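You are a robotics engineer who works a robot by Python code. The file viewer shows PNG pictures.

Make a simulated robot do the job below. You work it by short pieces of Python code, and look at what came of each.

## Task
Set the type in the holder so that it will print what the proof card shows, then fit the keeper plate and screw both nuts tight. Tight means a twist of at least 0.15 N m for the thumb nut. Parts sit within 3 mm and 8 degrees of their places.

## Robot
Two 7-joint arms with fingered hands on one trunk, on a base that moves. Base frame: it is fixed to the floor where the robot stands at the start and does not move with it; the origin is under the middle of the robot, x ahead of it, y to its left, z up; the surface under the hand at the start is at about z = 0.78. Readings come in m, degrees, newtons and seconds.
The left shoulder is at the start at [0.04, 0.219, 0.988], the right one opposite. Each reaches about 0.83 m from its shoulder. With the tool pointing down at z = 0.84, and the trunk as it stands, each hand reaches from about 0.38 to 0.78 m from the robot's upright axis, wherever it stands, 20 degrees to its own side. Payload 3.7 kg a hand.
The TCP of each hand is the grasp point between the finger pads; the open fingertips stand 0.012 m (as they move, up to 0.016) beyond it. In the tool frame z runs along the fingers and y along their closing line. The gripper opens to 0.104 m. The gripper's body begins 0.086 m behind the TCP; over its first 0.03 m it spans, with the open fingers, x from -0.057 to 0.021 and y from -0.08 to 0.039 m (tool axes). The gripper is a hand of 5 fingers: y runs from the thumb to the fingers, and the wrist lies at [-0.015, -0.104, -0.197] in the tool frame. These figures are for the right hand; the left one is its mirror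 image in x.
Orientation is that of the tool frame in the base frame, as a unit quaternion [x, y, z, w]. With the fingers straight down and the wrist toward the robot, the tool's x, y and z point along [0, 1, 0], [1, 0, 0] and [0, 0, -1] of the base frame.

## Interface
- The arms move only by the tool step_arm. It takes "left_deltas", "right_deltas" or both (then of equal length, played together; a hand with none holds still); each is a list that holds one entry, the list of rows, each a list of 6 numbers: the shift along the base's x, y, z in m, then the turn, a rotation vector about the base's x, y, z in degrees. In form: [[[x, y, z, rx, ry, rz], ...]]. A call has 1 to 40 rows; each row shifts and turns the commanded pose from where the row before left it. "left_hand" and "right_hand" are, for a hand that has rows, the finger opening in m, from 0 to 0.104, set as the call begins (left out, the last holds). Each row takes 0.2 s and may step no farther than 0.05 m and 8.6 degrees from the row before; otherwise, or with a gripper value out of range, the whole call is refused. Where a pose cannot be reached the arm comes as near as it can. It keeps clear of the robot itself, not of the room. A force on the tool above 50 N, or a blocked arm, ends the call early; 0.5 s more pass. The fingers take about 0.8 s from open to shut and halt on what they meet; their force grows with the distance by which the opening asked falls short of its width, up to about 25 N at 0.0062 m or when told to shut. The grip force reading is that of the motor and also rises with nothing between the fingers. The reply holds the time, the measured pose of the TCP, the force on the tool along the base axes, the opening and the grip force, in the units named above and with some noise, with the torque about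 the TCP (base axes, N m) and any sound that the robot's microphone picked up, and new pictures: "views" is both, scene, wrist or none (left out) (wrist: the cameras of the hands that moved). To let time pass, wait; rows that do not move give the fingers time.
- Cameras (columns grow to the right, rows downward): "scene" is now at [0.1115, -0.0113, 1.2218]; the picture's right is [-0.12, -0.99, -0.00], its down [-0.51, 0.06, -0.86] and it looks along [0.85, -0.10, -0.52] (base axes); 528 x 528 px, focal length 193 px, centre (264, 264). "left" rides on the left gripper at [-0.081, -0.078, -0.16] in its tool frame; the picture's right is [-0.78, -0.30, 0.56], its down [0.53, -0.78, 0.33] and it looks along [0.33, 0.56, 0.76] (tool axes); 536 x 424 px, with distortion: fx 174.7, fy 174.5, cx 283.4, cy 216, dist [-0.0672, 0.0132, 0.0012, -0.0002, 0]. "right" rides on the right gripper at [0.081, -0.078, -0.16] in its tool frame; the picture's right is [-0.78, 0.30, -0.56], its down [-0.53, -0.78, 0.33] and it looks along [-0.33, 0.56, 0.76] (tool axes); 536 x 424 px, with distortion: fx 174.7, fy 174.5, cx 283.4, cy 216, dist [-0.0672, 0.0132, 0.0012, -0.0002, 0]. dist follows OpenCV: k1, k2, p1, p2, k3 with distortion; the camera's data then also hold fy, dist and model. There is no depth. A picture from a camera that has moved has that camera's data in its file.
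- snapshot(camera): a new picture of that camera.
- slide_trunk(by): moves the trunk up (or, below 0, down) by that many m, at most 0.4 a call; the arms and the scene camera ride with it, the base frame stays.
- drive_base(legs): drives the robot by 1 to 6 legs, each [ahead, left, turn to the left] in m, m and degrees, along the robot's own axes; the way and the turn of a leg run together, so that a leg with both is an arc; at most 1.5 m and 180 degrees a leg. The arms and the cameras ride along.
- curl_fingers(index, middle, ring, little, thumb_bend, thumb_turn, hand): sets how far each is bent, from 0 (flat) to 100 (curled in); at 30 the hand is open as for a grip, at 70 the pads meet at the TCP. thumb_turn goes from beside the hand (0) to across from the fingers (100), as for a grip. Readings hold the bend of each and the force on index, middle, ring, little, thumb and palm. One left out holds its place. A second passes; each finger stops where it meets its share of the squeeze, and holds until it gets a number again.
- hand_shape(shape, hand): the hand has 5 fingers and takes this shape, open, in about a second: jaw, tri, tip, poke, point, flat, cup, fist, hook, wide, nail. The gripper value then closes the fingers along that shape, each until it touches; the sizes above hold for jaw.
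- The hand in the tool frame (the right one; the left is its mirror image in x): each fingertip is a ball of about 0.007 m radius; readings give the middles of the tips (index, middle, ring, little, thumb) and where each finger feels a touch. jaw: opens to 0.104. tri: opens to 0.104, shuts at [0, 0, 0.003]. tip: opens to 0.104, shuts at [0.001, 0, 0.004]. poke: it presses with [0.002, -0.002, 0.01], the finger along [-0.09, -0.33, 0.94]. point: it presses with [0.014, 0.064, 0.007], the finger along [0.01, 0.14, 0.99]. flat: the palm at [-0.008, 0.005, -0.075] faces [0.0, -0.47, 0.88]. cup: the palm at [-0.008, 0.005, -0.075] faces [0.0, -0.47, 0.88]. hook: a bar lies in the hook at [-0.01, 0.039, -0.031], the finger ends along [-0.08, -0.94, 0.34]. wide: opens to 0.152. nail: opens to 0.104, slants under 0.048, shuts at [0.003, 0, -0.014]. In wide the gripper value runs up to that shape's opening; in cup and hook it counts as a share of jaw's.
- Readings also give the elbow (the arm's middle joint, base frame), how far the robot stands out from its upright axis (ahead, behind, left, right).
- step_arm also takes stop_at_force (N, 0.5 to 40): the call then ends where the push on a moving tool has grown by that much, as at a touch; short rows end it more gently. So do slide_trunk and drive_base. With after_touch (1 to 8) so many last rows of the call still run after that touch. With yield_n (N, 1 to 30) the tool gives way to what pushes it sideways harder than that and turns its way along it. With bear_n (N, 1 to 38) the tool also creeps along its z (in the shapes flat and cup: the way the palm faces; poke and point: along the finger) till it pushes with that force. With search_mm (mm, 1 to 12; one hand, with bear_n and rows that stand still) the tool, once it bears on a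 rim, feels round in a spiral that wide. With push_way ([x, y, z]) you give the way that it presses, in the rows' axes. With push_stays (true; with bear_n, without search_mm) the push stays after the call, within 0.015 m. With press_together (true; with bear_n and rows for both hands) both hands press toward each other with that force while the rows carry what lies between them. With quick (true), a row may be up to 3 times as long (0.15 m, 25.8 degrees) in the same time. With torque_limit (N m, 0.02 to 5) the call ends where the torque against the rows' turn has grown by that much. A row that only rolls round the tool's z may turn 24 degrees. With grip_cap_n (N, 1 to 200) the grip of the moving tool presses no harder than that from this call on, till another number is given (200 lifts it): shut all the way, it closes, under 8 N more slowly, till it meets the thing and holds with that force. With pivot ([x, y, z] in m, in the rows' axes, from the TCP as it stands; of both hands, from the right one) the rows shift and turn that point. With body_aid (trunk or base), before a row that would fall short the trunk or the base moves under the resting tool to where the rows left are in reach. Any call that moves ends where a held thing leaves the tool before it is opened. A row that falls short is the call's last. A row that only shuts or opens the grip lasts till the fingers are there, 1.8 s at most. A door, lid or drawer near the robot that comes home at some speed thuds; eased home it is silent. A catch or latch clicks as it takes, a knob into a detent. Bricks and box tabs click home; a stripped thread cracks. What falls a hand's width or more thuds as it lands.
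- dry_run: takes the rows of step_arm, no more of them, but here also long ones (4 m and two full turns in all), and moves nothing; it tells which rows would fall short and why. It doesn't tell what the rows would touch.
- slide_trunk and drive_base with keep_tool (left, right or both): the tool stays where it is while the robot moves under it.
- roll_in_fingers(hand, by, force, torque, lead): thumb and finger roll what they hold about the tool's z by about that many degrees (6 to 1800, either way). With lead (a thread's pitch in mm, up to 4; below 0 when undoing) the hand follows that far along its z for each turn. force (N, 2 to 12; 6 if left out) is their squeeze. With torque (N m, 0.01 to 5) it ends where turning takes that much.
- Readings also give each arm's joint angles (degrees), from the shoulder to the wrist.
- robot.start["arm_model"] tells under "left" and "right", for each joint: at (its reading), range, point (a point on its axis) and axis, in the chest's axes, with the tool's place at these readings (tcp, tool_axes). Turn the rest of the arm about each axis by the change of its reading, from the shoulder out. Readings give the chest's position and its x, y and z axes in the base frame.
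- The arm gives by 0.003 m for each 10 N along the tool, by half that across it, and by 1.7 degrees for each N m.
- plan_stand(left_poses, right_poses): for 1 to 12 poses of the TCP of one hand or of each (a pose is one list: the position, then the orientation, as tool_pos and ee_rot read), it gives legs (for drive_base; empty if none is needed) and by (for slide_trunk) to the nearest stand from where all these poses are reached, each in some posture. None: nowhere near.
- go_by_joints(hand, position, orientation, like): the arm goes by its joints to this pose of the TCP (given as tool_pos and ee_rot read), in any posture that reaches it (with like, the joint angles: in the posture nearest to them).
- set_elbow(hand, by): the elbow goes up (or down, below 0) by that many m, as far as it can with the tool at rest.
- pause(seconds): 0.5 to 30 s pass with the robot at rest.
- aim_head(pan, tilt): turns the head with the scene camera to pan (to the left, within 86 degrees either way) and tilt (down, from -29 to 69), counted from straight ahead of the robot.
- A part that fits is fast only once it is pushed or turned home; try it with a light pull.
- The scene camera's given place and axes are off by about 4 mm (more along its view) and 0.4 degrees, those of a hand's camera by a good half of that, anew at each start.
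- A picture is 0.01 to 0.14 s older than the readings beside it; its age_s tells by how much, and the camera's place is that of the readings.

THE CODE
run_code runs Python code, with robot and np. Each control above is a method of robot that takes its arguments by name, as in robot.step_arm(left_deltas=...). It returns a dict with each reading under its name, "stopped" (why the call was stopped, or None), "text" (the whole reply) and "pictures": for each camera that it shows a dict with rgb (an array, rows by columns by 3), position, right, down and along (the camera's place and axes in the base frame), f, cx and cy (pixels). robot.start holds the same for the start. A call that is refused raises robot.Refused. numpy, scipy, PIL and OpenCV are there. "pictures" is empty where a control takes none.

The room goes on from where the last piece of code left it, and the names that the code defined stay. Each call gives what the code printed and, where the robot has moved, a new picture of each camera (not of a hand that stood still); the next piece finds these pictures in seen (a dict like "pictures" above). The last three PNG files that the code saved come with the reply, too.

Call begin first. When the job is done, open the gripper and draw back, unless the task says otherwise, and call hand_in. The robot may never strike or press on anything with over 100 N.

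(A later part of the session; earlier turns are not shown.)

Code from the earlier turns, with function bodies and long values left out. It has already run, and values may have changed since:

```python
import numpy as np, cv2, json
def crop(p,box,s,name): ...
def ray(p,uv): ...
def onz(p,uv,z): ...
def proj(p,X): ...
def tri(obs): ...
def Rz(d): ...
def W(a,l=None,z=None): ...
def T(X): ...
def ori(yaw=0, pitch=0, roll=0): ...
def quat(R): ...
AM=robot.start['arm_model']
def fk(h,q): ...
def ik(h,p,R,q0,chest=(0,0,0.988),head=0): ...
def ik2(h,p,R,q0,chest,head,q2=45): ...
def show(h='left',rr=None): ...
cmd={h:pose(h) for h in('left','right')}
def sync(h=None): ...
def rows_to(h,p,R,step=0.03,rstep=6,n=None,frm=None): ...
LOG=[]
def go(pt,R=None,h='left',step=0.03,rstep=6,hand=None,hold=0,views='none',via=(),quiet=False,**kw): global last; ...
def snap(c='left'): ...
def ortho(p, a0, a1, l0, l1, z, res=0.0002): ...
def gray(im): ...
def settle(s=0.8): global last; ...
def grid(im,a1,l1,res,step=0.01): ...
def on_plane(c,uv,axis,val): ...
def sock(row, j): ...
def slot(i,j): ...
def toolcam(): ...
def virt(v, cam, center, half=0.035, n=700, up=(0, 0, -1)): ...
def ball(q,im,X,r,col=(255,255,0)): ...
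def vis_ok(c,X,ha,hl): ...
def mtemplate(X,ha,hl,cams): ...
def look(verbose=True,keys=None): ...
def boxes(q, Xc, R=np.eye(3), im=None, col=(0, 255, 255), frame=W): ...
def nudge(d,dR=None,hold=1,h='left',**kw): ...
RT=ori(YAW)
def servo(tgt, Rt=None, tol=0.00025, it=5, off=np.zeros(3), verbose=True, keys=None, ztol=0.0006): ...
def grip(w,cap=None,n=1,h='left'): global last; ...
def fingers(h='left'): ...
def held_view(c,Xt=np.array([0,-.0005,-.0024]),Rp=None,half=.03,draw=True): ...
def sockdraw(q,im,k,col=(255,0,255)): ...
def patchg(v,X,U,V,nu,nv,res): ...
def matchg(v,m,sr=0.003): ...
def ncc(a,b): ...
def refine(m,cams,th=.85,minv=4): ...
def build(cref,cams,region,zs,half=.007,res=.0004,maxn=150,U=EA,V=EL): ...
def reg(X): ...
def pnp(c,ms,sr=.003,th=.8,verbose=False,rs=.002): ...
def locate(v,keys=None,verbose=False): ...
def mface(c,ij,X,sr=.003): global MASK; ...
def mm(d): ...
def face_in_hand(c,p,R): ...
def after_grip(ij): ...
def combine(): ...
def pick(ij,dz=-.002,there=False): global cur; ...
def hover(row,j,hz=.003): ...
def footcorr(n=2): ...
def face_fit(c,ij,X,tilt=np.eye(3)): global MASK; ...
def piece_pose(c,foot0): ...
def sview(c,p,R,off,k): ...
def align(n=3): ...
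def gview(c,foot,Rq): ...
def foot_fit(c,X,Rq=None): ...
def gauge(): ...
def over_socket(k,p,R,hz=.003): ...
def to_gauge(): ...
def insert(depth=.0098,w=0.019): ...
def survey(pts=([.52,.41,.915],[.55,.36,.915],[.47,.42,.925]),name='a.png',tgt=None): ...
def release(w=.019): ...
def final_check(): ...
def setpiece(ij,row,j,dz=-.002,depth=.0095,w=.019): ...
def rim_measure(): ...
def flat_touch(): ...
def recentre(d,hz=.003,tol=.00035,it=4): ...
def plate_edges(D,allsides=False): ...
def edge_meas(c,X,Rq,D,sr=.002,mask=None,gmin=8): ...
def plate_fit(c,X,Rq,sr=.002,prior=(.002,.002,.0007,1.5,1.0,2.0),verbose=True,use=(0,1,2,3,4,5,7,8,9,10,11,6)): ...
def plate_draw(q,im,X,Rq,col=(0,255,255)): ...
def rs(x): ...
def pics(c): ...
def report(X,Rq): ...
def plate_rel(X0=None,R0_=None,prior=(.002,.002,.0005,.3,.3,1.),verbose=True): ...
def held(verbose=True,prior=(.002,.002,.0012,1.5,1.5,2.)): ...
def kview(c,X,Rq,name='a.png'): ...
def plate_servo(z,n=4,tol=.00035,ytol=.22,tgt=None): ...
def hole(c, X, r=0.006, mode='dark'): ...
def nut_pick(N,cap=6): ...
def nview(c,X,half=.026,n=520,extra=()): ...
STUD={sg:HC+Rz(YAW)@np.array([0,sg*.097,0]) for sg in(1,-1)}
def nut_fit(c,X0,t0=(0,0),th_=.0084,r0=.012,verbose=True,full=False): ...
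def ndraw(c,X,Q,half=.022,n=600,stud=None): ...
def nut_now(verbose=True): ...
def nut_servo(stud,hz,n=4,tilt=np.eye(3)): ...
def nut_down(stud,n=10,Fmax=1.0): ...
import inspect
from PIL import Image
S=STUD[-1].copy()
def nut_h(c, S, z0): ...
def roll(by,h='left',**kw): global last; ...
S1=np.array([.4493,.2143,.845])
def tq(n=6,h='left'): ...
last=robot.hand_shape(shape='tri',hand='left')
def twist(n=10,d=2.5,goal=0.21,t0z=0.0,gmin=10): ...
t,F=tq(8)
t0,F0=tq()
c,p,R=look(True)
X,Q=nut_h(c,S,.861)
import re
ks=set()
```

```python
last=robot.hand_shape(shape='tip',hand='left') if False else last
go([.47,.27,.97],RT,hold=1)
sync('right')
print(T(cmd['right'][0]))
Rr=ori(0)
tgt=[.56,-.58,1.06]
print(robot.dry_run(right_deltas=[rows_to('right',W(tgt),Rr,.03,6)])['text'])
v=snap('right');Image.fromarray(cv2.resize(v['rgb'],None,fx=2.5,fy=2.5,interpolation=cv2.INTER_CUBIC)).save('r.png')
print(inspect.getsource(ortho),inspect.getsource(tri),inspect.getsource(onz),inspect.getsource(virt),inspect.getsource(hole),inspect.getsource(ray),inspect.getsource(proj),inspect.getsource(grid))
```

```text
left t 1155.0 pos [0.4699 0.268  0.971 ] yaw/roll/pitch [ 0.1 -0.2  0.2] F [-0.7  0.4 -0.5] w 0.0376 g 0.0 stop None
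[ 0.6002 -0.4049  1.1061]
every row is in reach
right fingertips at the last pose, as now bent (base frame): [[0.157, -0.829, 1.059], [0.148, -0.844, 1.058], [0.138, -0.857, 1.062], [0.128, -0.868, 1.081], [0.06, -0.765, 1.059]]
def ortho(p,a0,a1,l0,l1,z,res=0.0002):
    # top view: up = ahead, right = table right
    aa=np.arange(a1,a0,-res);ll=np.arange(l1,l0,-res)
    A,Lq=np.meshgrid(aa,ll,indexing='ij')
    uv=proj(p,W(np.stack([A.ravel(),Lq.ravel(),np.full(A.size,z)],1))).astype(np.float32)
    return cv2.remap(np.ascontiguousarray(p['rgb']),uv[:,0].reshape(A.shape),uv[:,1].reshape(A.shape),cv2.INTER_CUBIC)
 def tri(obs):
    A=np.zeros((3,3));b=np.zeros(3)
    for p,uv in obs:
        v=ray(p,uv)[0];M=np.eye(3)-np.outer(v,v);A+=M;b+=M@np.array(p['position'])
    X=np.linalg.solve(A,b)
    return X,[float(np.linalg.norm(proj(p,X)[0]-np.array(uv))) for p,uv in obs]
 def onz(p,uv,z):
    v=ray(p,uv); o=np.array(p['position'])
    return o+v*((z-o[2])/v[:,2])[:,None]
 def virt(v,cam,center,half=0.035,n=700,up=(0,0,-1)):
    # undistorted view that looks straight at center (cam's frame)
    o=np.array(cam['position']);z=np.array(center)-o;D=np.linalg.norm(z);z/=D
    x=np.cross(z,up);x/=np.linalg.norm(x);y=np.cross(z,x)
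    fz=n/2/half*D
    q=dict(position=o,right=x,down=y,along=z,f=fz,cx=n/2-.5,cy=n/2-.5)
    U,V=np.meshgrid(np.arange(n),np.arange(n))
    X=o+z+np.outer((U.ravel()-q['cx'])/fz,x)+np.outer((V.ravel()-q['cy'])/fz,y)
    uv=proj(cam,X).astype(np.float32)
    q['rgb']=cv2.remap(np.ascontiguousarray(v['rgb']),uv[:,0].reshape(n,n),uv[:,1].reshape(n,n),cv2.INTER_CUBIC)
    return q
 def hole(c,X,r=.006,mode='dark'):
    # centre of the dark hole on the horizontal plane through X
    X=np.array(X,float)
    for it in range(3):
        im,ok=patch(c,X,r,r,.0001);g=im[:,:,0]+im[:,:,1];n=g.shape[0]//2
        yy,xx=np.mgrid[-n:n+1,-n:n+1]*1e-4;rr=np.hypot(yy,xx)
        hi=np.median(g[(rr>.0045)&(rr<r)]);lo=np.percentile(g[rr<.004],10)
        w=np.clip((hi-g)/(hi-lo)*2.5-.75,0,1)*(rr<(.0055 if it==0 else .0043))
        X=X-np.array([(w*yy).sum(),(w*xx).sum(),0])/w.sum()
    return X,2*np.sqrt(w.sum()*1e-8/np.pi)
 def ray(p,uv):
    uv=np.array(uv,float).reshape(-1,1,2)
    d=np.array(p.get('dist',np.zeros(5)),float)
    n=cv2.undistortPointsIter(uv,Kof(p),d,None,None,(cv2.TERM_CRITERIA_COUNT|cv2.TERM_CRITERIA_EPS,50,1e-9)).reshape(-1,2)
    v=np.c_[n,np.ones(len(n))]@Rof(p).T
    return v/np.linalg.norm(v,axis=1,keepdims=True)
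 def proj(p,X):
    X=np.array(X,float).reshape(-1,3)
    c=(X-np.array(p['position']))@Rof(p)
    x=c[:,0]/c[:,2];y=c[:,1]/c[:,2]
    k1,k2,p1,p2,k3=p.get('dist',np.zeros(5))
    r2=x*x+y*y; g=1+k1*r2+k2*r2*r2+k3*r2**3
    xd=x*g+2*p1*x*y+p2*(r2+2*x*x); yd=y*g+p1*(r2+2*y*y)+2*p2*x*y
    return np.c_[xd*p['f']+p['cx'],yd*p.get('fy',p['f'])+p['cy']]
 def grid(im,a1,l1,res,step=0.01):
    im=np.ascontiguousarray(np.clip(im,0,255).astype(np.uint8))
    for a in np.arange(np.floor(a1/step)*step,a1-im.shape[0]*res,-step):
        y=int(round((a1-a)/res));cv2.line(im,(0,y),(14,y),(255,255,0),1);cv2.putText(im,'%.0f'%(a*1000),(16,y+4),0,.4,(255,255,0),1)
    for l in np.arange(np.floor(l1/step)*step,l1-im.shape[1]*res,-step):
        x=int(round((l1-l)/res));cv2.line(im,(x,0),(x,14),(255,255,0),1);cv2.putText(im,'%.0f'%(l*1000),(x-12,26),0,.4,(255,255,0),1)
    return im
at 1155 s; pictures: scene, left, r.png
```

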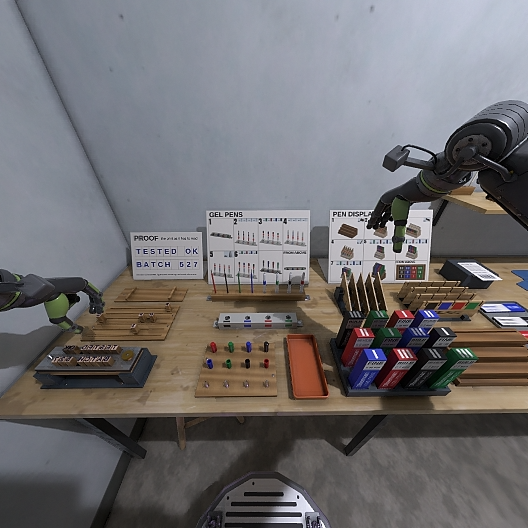

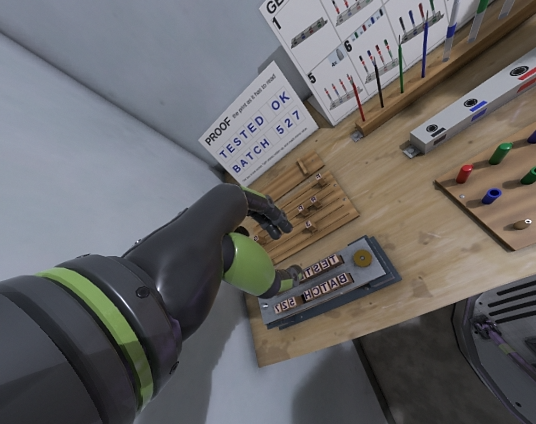

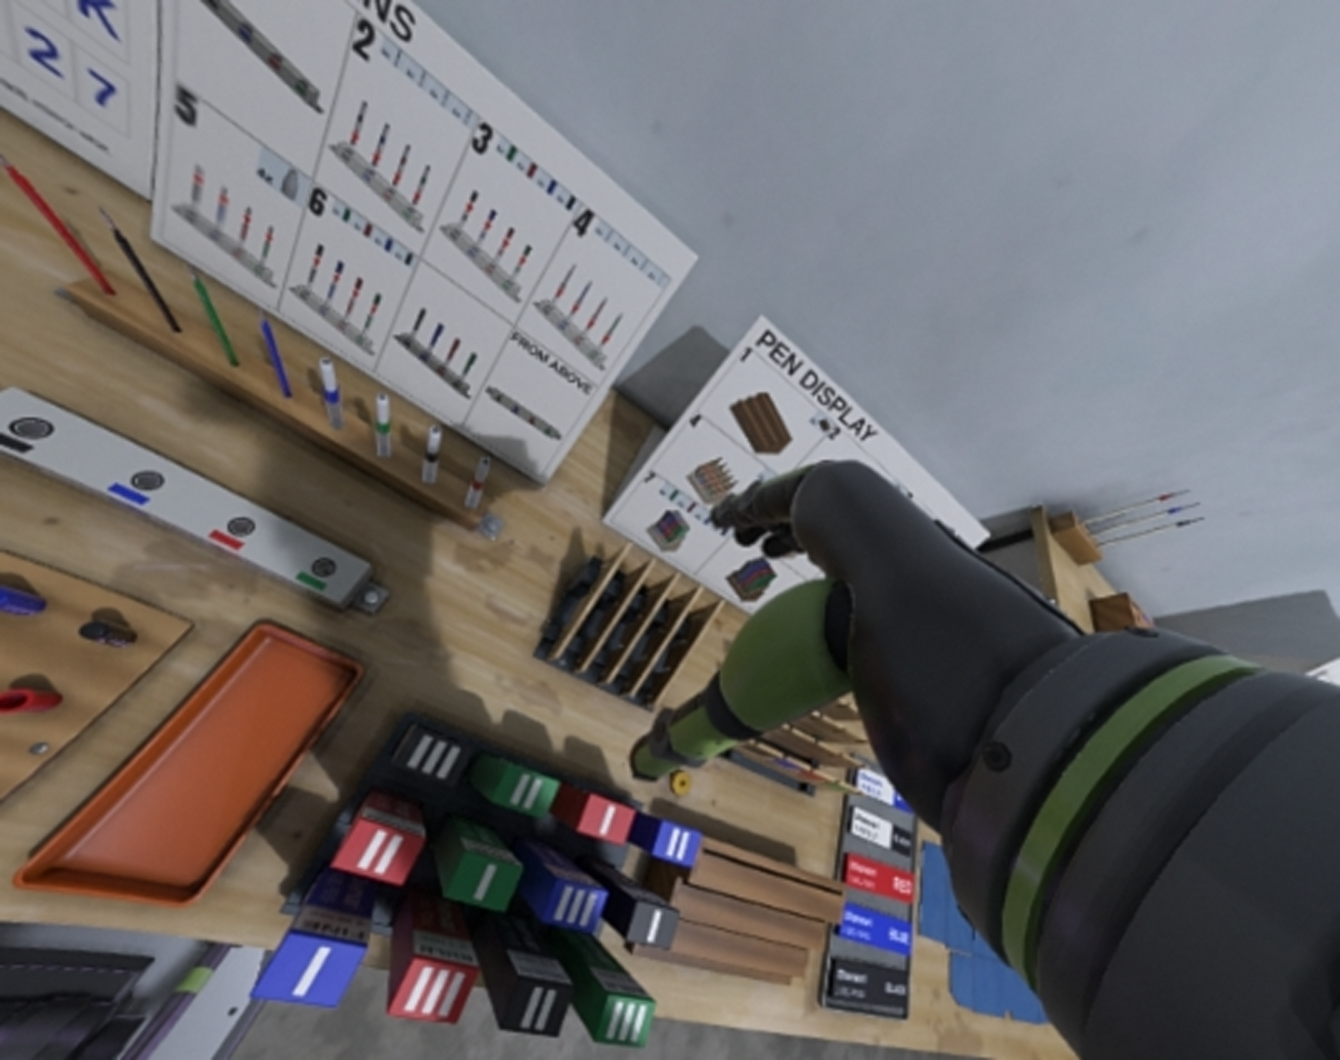

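```python
VR=[v]
go([.58,-.52,1.08],Rr,h='right',hold=1,hand=0.05);settle(.5);VR.append(snap('right'))
last=robot.hand_shape(shape='tip',hand='right');grip(.037,h='right')
go([.60,-.66,1.05],Rr,h='right',hold=1);settle(.5);VR.append(snap('right'))
go([.62,-.60,1.02],Rr,h='right',hold=1);settle(.5);VR.append(snap('right'))
for i in(1,2,3): Image.fromarray(cv2.resize(VR[i]['rgb'],None,fx=2.5,fy=2.5,interpolation=cv2.INTER_CUBIC)).save('r%d.png'%i)
print(last['right_joint angles'],T(last['right_elbow']),last['chest position'])
```

```text
right t 1157.2 pos [ 0.5804 -0.5219  1.0824] yaw/roll/pitch [-0.2  0.1 -0.2] F [0.2 0.4 0.5] w 0.0489 g 0.0 stop None
right t 1161.8 pos [ 0.5907 -0.6076  1.063 ] yaw/roll/pitch [-0.3  0.1 -0.1] F [ 0.3 -0.8 -0.5] w 0.0356 g 0.1 stop None
right t 1163.5 pos [ 0.6135 -0.5466  1.0332] yaw/roll/pitch [-0.3 -0.1  0.4] F [-0.6  0.2 -0.6] w 0.0356 g 0.1 stop None
[114.1, 70.0, -95.5, 88.0, -94.1, 72.0, -161.1] [ 0.2372 -0.632   1.1427] [-0.0042, -0.1449, 1.0899]
at 1164 s; pictures: scene, right, r1.png, r2.png, r3.png
```

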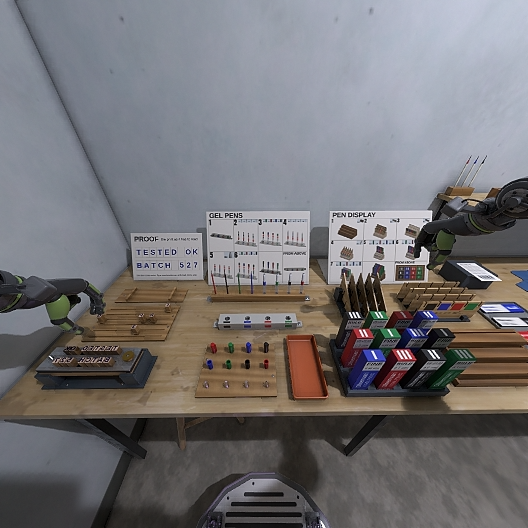

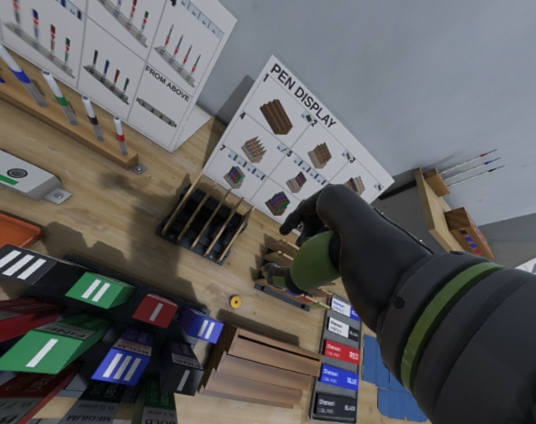

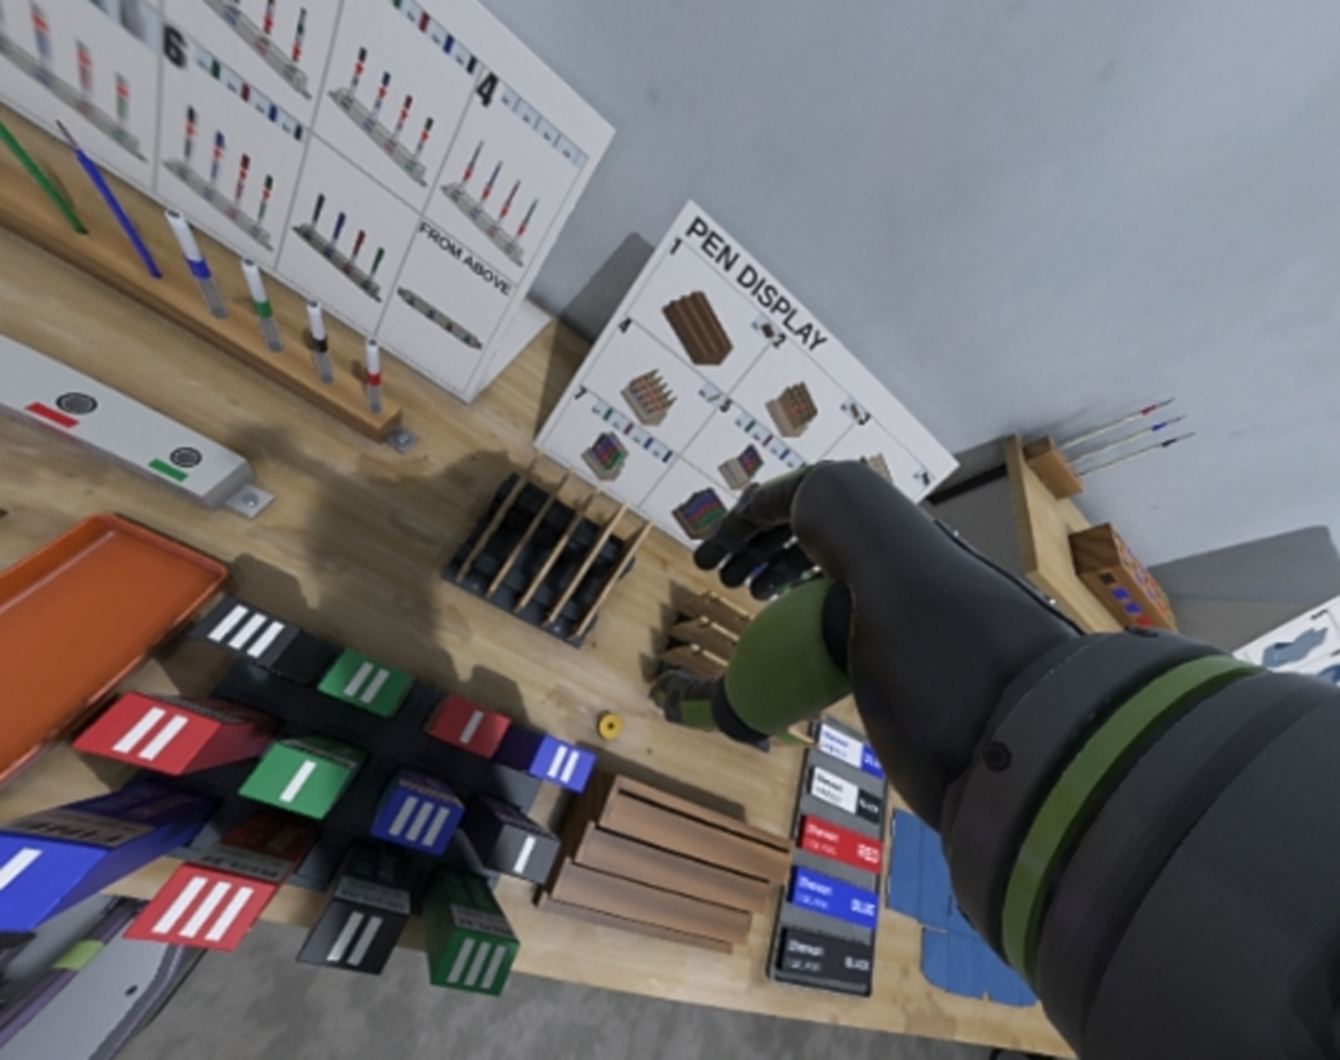

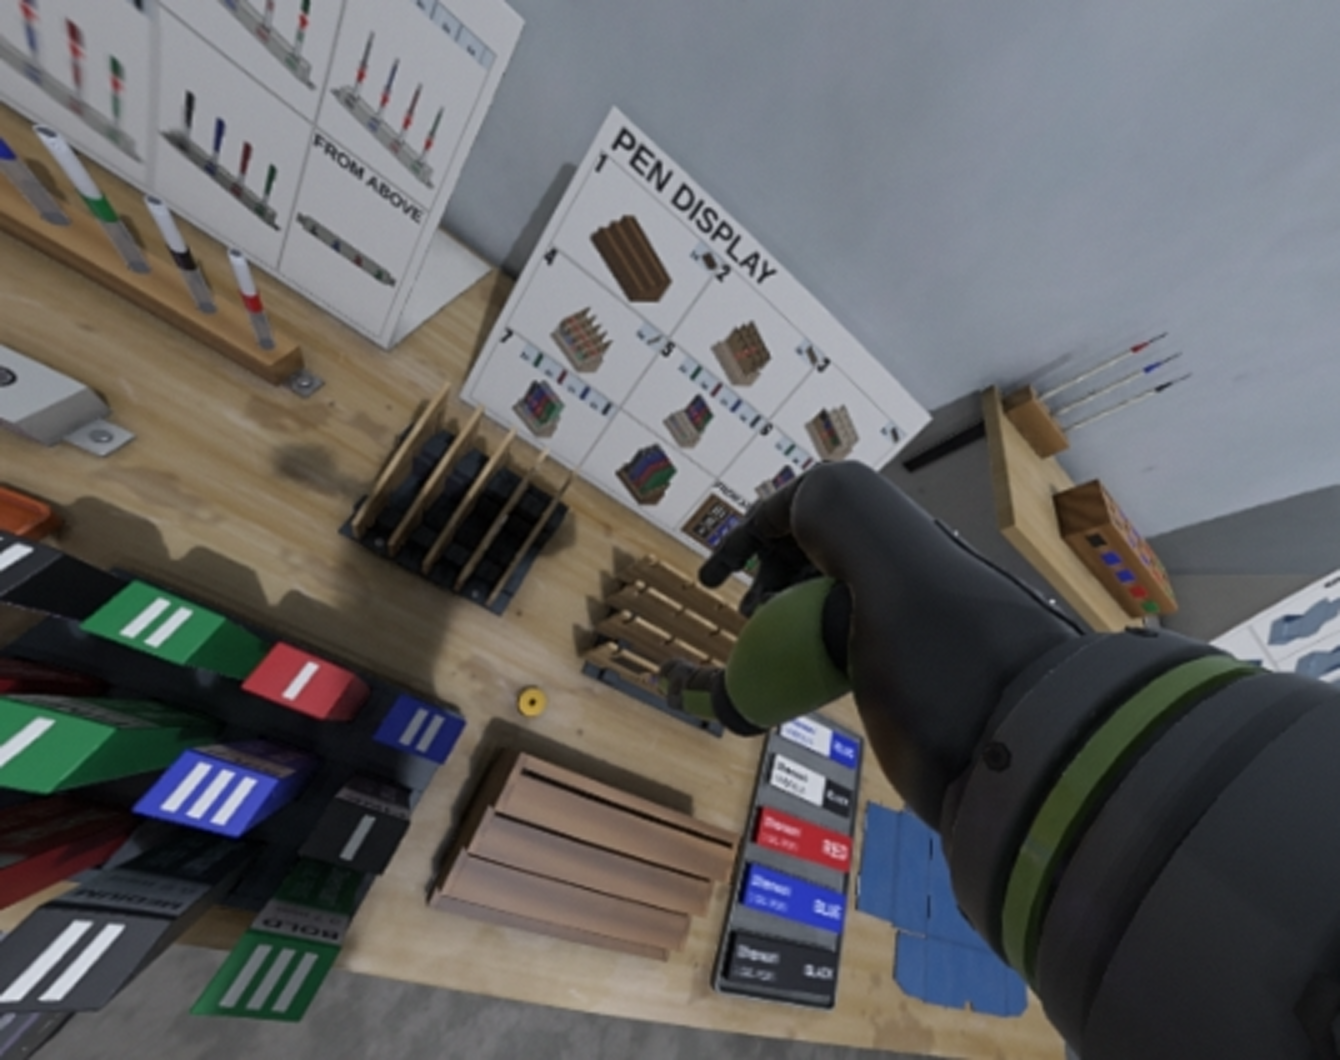

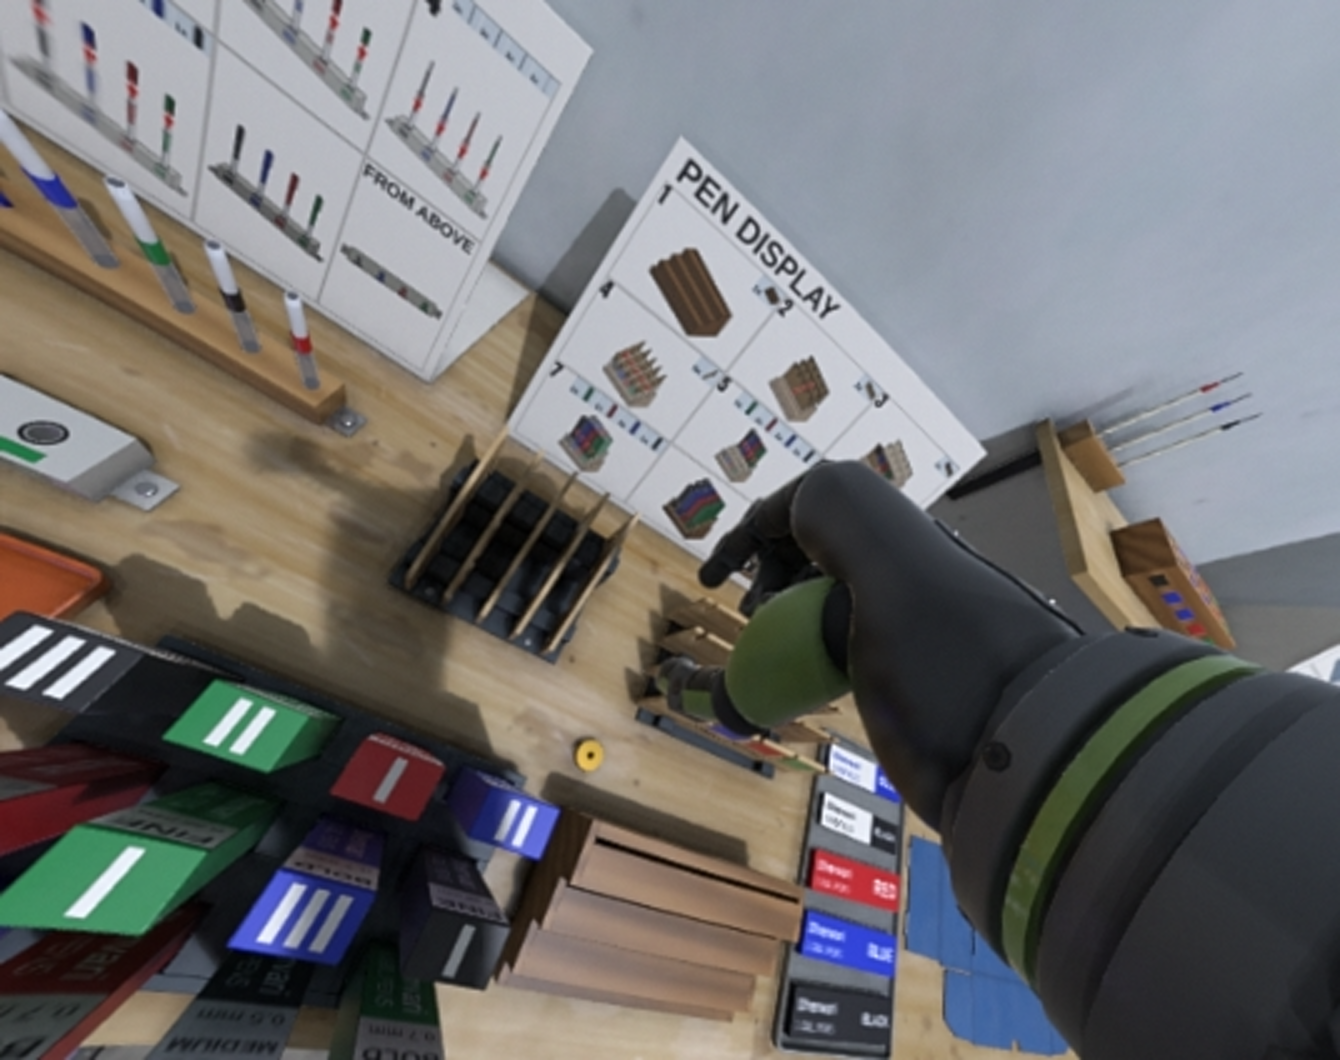

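```python
sync('right')
for t_ in LOG[-3:]: print([ln for ln in t_.split('\n') if not ln.startswith(('left_','right_','chest','stands','trunk','robot','head'))])
def tr(*uv):
    X_,e=tri([(VR[i+1],(np.array(u)+.5)/2.5-.5) for i,u in enumerate(uv) if u is not None]);return T(X_).round(4),np.round(e,1)
P={'nut':((609,725),(532,701),(589,755)),
'blue far-right':((596,754),(465,715),(559,808)),'blue near-right':((582,792),(443,763),(541,859)),'blue near-left':((528,772),(374,738),(468,836)),
'blackI near-right':((545,885),(372,875),(485,989)),'green III nr':((497,995),(312,1020),None),
'steps back-left':((617,776),(523,754),(592,821)),'steps back-right':((787,840),(739,834),(800,892)),'steps front-left':((540,900),(431,903),(497,977)),
'steps 2':((596,821),(493,808),(568,881)),
'div L tip':((653,522),(573,473),(638,513)),'div L base':((580,645),(500,612),(553,660)),
'div R base':(None,(584,670),(637,716)),'div R front top':(None,(611,643),(664,665)),'div R 2':((670,632),(592,627),(660,640)),'div R 3':((680,604),(605,599),(676,617)),'div R back':((712,592),(650,555),(703,597))}
for k,u in P.items(): print(k,*tr(*u))
print(robot.start['arm_model']['right']['range'])
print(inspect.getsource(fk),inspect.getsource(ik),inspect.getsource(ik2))
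```

```text
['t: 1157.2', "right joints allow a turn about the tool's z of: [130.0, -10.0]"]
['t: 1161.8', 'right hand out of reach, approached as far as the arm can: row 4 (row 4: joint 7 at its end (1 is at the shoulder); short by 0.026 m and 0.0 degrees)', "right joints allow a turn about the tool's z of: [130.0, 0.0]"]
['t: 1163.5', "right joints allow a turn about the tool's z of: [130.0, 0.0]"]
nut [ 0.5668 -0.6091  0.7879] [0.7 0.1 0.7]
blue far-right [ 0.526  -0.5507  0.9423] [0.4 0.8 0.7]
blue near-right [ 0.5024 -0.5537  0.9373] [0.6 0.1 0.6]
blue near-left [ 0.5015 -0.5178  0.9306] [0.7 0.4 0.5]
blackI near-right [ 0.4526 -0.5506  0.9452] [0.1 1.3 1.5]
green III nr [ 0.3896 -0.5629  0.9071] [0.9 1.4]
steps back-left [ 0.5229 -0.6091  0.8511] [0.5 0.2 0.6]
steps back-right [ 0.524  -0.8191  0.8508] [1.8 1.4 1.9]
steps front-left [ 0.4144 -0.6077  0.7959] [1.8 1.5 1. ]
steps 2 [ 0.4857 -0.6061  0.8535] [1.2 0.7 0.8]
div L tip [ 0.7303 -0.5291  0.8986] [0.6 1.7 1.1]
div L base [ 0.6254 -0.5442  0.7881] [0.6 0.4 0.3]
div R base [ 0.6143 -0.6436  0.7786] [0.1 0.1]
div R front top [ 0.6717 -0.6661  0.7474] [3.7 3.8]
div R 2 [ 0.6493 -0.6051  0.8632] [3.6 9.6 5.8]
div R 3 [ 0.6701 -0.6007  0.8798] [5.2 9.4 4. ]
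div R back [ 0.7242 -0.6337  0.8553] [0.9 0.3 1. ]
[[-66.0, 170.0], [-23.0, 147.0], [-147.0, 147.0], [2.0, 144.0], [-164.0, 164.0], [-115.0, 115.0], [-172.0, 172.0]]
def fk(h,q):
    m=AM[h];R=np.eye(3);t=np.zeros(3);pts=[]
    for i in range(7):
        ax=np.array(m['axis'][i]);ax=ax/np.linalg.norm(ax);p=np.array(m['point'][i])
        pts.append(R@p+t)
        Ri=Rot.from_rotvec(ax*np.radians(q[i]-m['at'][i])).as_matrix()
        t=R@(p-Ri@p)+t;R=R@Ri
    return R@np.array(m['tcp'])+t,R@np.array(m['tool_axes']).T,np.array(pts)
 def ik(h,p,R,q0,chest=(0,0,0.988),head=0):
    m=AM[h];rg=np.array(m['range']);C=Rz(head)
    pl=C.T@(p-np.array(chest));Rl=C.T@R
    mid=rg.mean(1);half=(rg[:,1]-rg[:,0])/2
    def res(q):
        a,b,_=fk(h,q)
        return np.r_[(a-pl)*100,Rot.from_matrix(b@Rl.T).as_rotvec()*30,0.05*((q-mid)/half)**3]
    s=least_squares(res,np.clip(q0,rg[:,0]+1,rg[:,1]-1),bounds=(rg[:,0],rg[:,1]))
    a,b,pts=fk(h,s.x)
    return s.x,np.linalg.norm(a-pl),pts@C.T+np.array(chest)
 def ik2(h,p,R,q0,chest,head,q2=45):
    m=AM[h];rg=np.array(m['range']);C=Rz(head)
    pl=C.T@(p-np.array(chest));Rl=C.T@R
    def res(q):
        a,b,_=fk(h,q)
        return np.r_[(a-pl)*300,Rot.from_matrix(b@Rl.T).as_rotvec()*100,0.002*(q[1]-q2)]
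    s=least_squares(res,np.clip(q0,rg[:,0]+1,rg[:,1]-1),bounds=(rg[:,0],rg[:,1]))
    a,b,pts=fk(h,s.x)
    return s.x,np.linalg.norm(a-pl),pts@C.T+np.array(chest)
at 1164 s; pictures: none, as the robot has not moved
```

```python
N2=np.array([.5668,-.6085,.7906])
ch=np.array(last['chest position']);hd=last['robot x, y, heading'][2]
np.set_printoptions(suppress=True,linewidth=200)
rng=np.random.default_rng(0);rg=np.array(AM['right']['range'])
def sols(h,pt,R,chest,n=25):
    out=[];rg=np.array(AM[h]['range'])
    for i in range(n):
        q,e,pts=ik(h,W(pt),R,rng.uniform(rg[:,0],rg[:,1]),chest,hd)
        if e<.002 and not any(np.abs(q-o[0]).max()<8 for o in out): out.append((q,pts))
    return out
for dl in(0,-.12,-.22):
    print('shift',dl)
    for q,pts in sols('right',N2+[0,0,.002],ori(90),ch+W(np.array([0,dl,0]))-W(np.zeros(3))):
        print('  ',q.round(0),'elbow',T(pts[3]).round(3),'wrist',T(pts[5]).round(3),T(pts[6]).round(3))
print(robot.plan_stand(right_poses=[list(W(N2+[0,0,z]))+list(quat(ori(90))) for z in(.002,.1,.25)])['text'])
print('drop spot')
for yw in (60,90):
  for q,pts in sols('right',[.55,.125,.793],ori(yw),ch):
    print('  ',yw,q.round(0),'elbow',T(pts[3]).round(3),'wrist',T(pts[5]).round(3),T(pts[6]).round(3))
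print(last['right_joint angles'])
```

```text
shift 0
   [ 77.  51. -89.  26. -53.  96.  63.] elbow [ 0.33  -0.572  1.044] wrist [ 0.582 -0.713  0.99 ] [ 0.582 -0.68   0.946]
   [  82.   26.  106.   26.  -76. -108. -142.] elbow [ 0.392 -0.496  1.047] wrist [ 0.582 -0.713  0.99 ] [ 0.582 -0.68   0.946]
   [  71.   50.  -65.   26.  109. -100. -115.] elbow [ 0.328 -0.57   1.027] wrist [ 0.582 -0.713  0.99 ] [ 0.582 -0.68   0.946]
   [ 84.  27. 115.  26.  95. 105.  38.] elbow [ 0.392 -0.499  1.055] wrist [ 0.582 -0.713  0.99 ] [ 0.582 -0.68   0.946]
shift -0.12
   [ 97.   3. 125.  65.  83.  95.  26.] elbow [ 0.434 -0.495  1.119] wrist [ 0.582 -0.713  0.99 ] [ 0.582 -0.68   0.946]
   [-66. 147.   0.  66.  21.  65.  49.] elbow [ 0.369 -0.634  1.18 ] wrist [ 0.58  -0.712  0.991] [ 0.58  -0.679  0.947]
   [ 74.  59. -84.  65. -57.  79.  88.] elbow [ 0.293 -0.72   1.043] wrist [ 0.582 -0.713  0.99 ] [ 0.582 -0.68   0.946]
   [ -66.  147.    0.   66. -159.  -65. -131.] elbow [ 0.369 -0.634  1.18 ] wrist [ 0.58  -0.712  0.991] [ 0.58  -0.679  0.947]
   [ 62.  57. -63.  65. 112. -85. -89.] elbow [ 0.289 -0.715  1.011] wrist [ 0.582 -0.713  0.99 ] [ 0.582 -0.68   0.946]
shift -0.22
   [104. -10. 133.  79.  84.  87.  27.] elbow [ 0.43  -0.521  1.152] wrist [ 0.582 -0.713  0.99 ] [ 0.582 -0.68   0.946]
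   [ 60.  53. -62.  79. 107. -77. -73.] elbow [ 0.302 -0.801  0.997] wrist [ 0.582 -0.713  0.99 ] [ 0.582 -0.68   0.946]
   [ 73.  55. -82.  79. -62.  70. 104.] elbow [ 0.308 -0.808  1.034] wrist [ 0.582 -0.713  0.99 ] [ 0.582 -0.68   0.946]
legs: [[0.075, -0.15, 0.0]]
by: 0.0
drop spot
   60 [  82.  -14. -100.   62. -106.   44. -157.] elbow [ 0.421 -0.247  1.046] wrist [0.511 0.027 0.99 ] [0.527 0.056 0.946]
   60 [ 72. -13. -85.  62.  60. -54.  17.] elbow [ 0.411 -0.249  0.999] wrist [0.511 0.027 0.99 ] [0.527 0.056 0.946]
   90 [ 73. -18. -81.  44.  90. -56. -36.] elbow [ 0.405 -0.225  1.008] wrist [0.565 0.021 0.99 ] [0.565 0.054 0.946]
   90 [ 77. -17. -89.  44. -81.  53. 144.] elbow [ 0.41  -0.226  1.024] wrist [0.565 0.021 0.99 ] [0.565 0.054 0.946]
[114.1, 70.0, -95.5, 88.0, -94.1, 72.0, -161.1]
at 1164 s; pictures: scene
```

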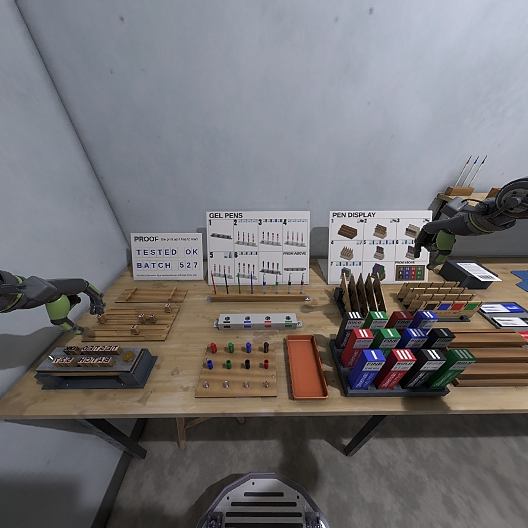

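```python
STAND0=list(last['robot x, y, heading']);QL0=list(last['left_joint angles'])
go([.58,-.48,1.15],Rr,h='right',hold=1);sync('right')
go([.50,.25,1.02],RT,hold=1)
r_=robot.aim_head(pan=-65,tilt=50);Image.fromarray(cv2.resize(r_['pictures']['scene']['rgb'],None,fx=2,fy=2,interpolation=cv2.INTER_CUBIC)).save('s1.png')
r_=robot.aim_head(pan=-20,tilt=40)
```

```text
right t 1165.5 pos [ 0.5789 -0.4809  1.1499] yaw/roll/pitch [-0.5  0.  -0. ] F [ 0.7 -0.1  0. ] w 0.0356 g 0.0 stop None
left t 1167.1 pos [0.5006 0.2502 1.0207] yaw/roll/pitch [0.  0.1 0.2] F [0.1 0.5 1. ] w 0.0376 g 0.0 stop None
at 1170 s; pictures: scene, right, left, s1.png
```

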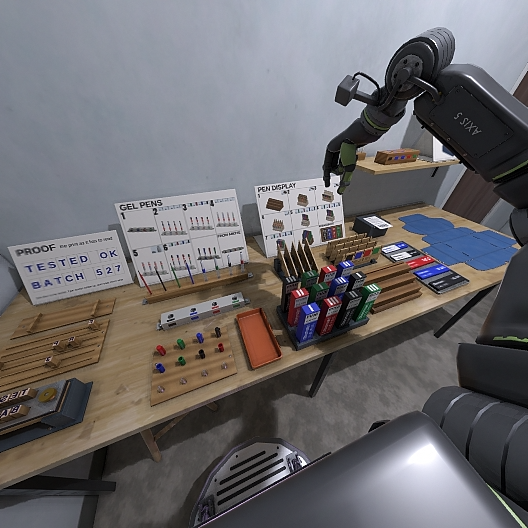

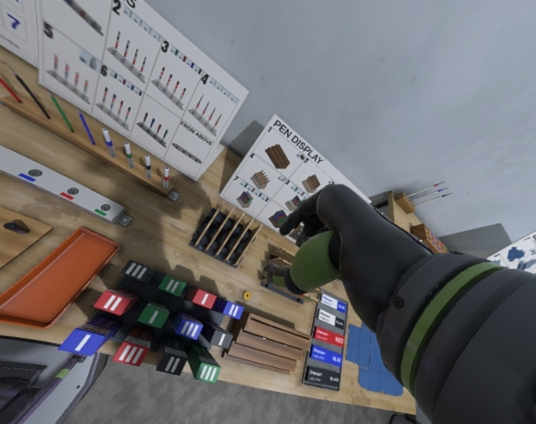

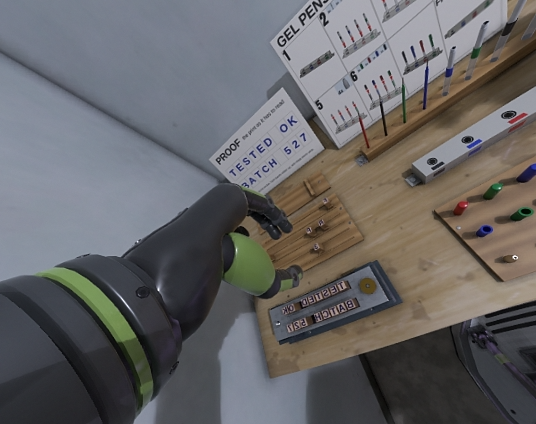

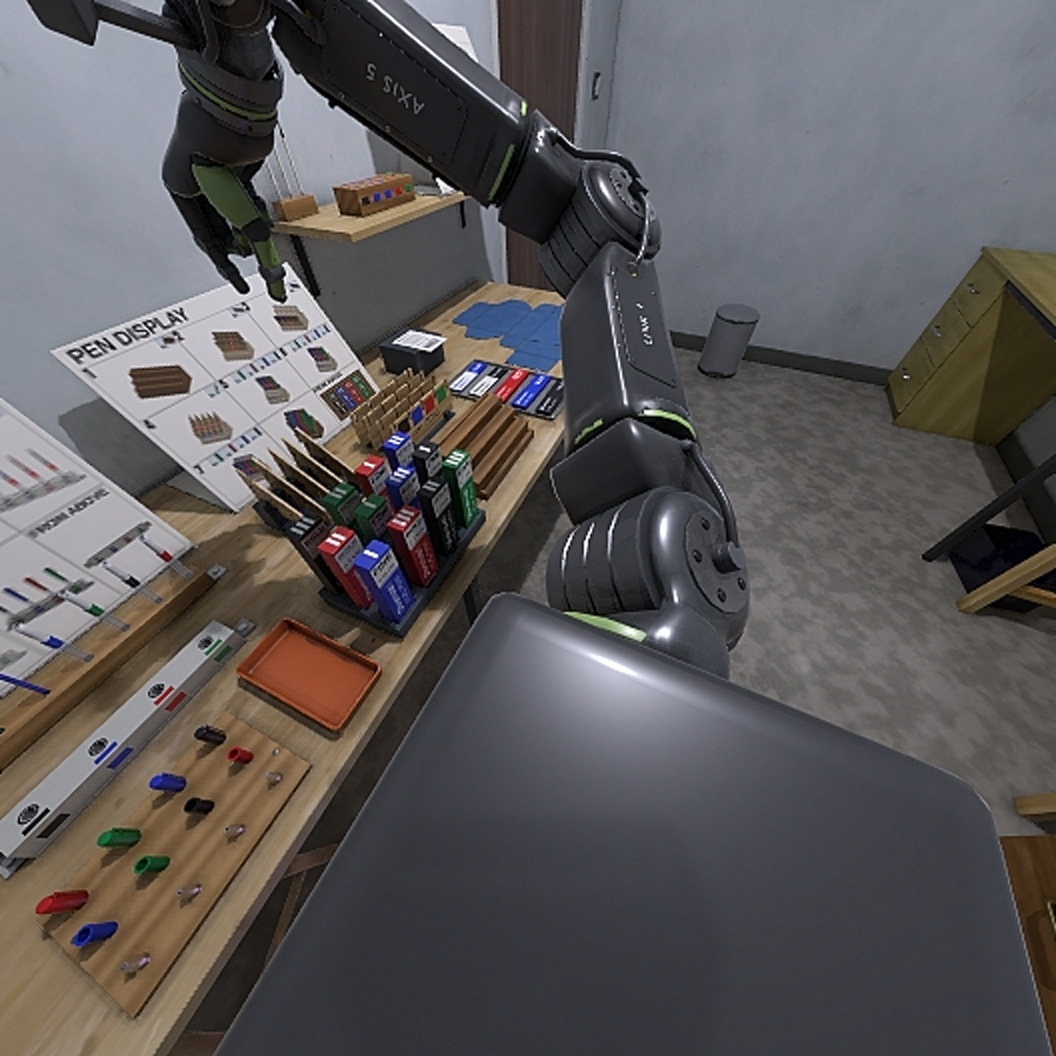

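```python
last=robot.drive_base(legs=[[0,-.2,0]]);print(last['stopped'],last['robot x, y, heading']);sync()
print(T(cmd['left'][0]),T(cmd['right'][0]),last['right_joint angles'])
ch=np.array(last['chest position']);hd=last['robot x, y, heading'][2]
tp=[.565,-.60,1.13]
for q,pts in sols('right',tp,ori(90),ch): print('  ',q.round(0),'elbow',T(pts[3]).round(3),'wrist',T(pts[5]).round(3))
q1,e,pts=ik('right',W(tp),ori(90),np.array([100,55,-82,79,-70,80,104.]),ch,hd);print(q1.round(0),e)
q0=np.array(last['right_joint angles'])
C_=Rz(hd)
for s in np.linspace(0,1,9):
    a_,b_,pts=fk('right',q0+(q1-q0)*s);a_=C_@a_+ch;b_=C_@b_
    print(round(s,2),'tcp',T(a_).round(3),'cam',T(a_+b_@[.081,-.078,-.16]).round(3),'elbow',T(C_@pts[3]+ch).round(3))
```

```text
None [-0.122, -0.3065, -36.6]
[0.4994 0.0505 1.0217] [ 0.5774 -0.6807  1.1493] [128.3, 61.3, -92.6, 88.2, -89.3, 88.6, -153.1]
   [-43. 139.  49.  61. -21.  93. 105.] elbow [ 0.297 -0.738  1.259] wrist [ 0.58  -0.704  1.327]
   [ 123.   47. -100.   61.  -41.  100.  116.] elbow [ 0.317 -0.756  1.208] wrist [ 0.58  -0.704  1.327]
   [139.  -3. 134.  61.  61. 111.  58.] elbow [ 0.341 -0.535  1.314] wrist [ 0.58  -0.704  1.327]
   [ 114.   47.  -82.   61.  130. -104.  -59.] elbow [ 0.331 -0.757  1.181] wrist [ 0.58  -0.704  1.327]
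   [-51. 135.  67.  61. 147. -96. -68.] elbow [ 0.307 -0.752  1.23 ] wrist [ 0.58  -0.704  1.327]
   [ 138.   -4.  132.   61. -117. -112. -122.] elbow [ 0.344 -0.531  1.311] wrist [ 0.58  -0.704  1.327]
[ 123.   47. -100.   61.  -41.  100.  116.] 5.588169300760116e-07
0.0 tcp [ 0.578 -0.68   1.15 ] cam [ 0.5   -0.599  1.31 ] elbow [ 0.253 -0.808  1.19 ]
0.12 tcp [ 0.586 -0.648  1.15 ] cam [ 0.556 -0.614  1.341] elbow [ 0.261 -0.802  1.193]
0.25 tcp [ 0.6   -0.627  1.156] cam [ 0.601 -0.658  1.349] elbow [ 0.269 -0.797  1.196]
0.38 tcp [ 0.617 -0.619  1.158] cam [ 0.622 -0.711  1.331] elbow [ 0.278 -0.791  1.199]
0.5 tcp [ 0.627 -0.621  1.154] cam [ 0.612 -0.754  1.297] elbow [ 0.286 -0.784  1.201]
0.62 tcp [ 0.627 -0.626  1.143] cam [ 0.576 -0.772  1.263] elbow [ 0.294 -0.778  1.203]
0.75 tcp [ 0.613 -0.626  1.131] cam [ 0.53  -0.759  1.248] elbow [ 0.302 -0.771  1.205]
0.88 tcp [ 0.59  -0.618  1.125] cam [ 0.493 -0.724  1.258] elbow [ 0.309 -0.764  1.207]
1.0 tcp [ 0.565 -0.6    1.13 ] cam [ 0.484 -0.678  1.29 ] elbow [ 0.317 -0.756  1.208]
at 1173 s; pictures: scene, right, left
```

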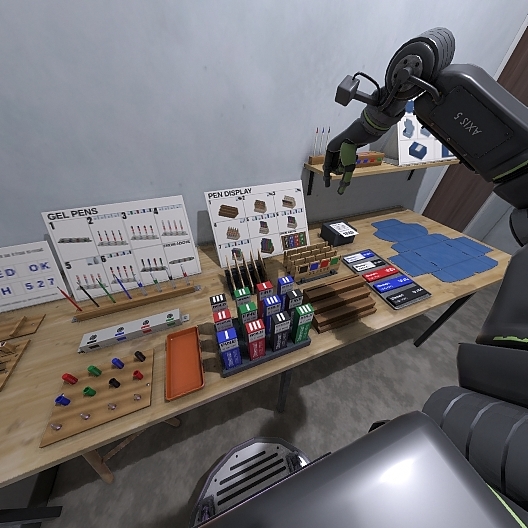

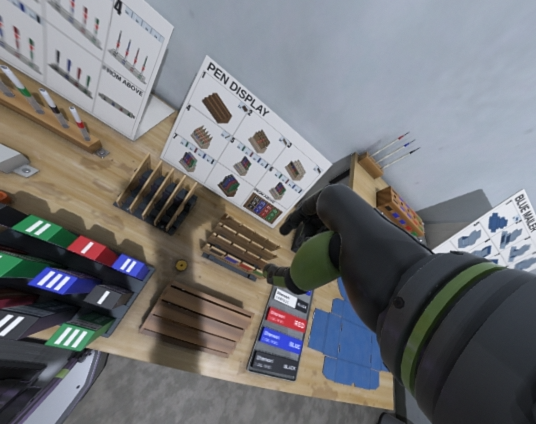

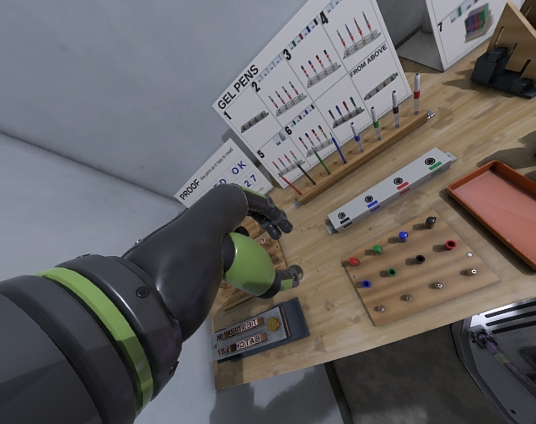

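```python
R90=ori(90)
last=robot.go_by_joints(hand='right',position=list(map(float,W(tp))),orientation=list(map(float,quat(R90))),like=list(map(float,q1)))
print(last['stopped'],last['right_joint angles']);sync('right');show('right')
print(robot.dry_run(right_deltas=[rows_to('right',W(N2+[0,0,.002]),R90,.03,6)])['text'])
go([N2[0],N2[1]-.01,1.0],R90,h='right',hold=1);settle(.5)
print(last['right_joint angles'],T(last['right_elbow']))
v1=snap('right');Image.fromarray(cv2.resize(v1['rgb'],None,fx=2.5,fy=2.5,interpolation=cv2.INTER_CUBIC)).save('r1.png')
r_=robot.aim_head(pan=-25,tilt=35);s1=r_['pictures']['scene'];crop(s1,(130,100,400,370),4,'s1.png')
```

```text
None [121.8, 46.9, -97.8, 61.7, -42.0, 100.0, 116.4]
right t 1178.9 pos [ 0.5644 -0.5996  1.1289] yaw/roll/pitch [90.  -0.1 -0.1] F [-1.1  0.1  0.4] w 0.0356 g 0.2 stop None
every row is in reach
right fingertips at the last pose, as now bent (base frame): [[0.111, -0.806, 0.79], [0.101, -0.834, 0.841], [0.113, -0.847, 0.85], [0.121, -0.854, 0.856], [0.081, -0.848, 0.791]]
right t 1180.5 pos [ 0.5676 -0.6195  1.0008] yaw/roll/pitch [90.  -0.1 -0.1] F [-0.3  0.8  0.5] w 0.0356 g 0.1 stop None
[109.7, 56.3, -99.6, 74.3, -46.4, 87.3, 109.6] [ 0.3023 -0.7945  1.1483]
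at 1182 s; pictures: scene, right, r1.png, s1.png
```

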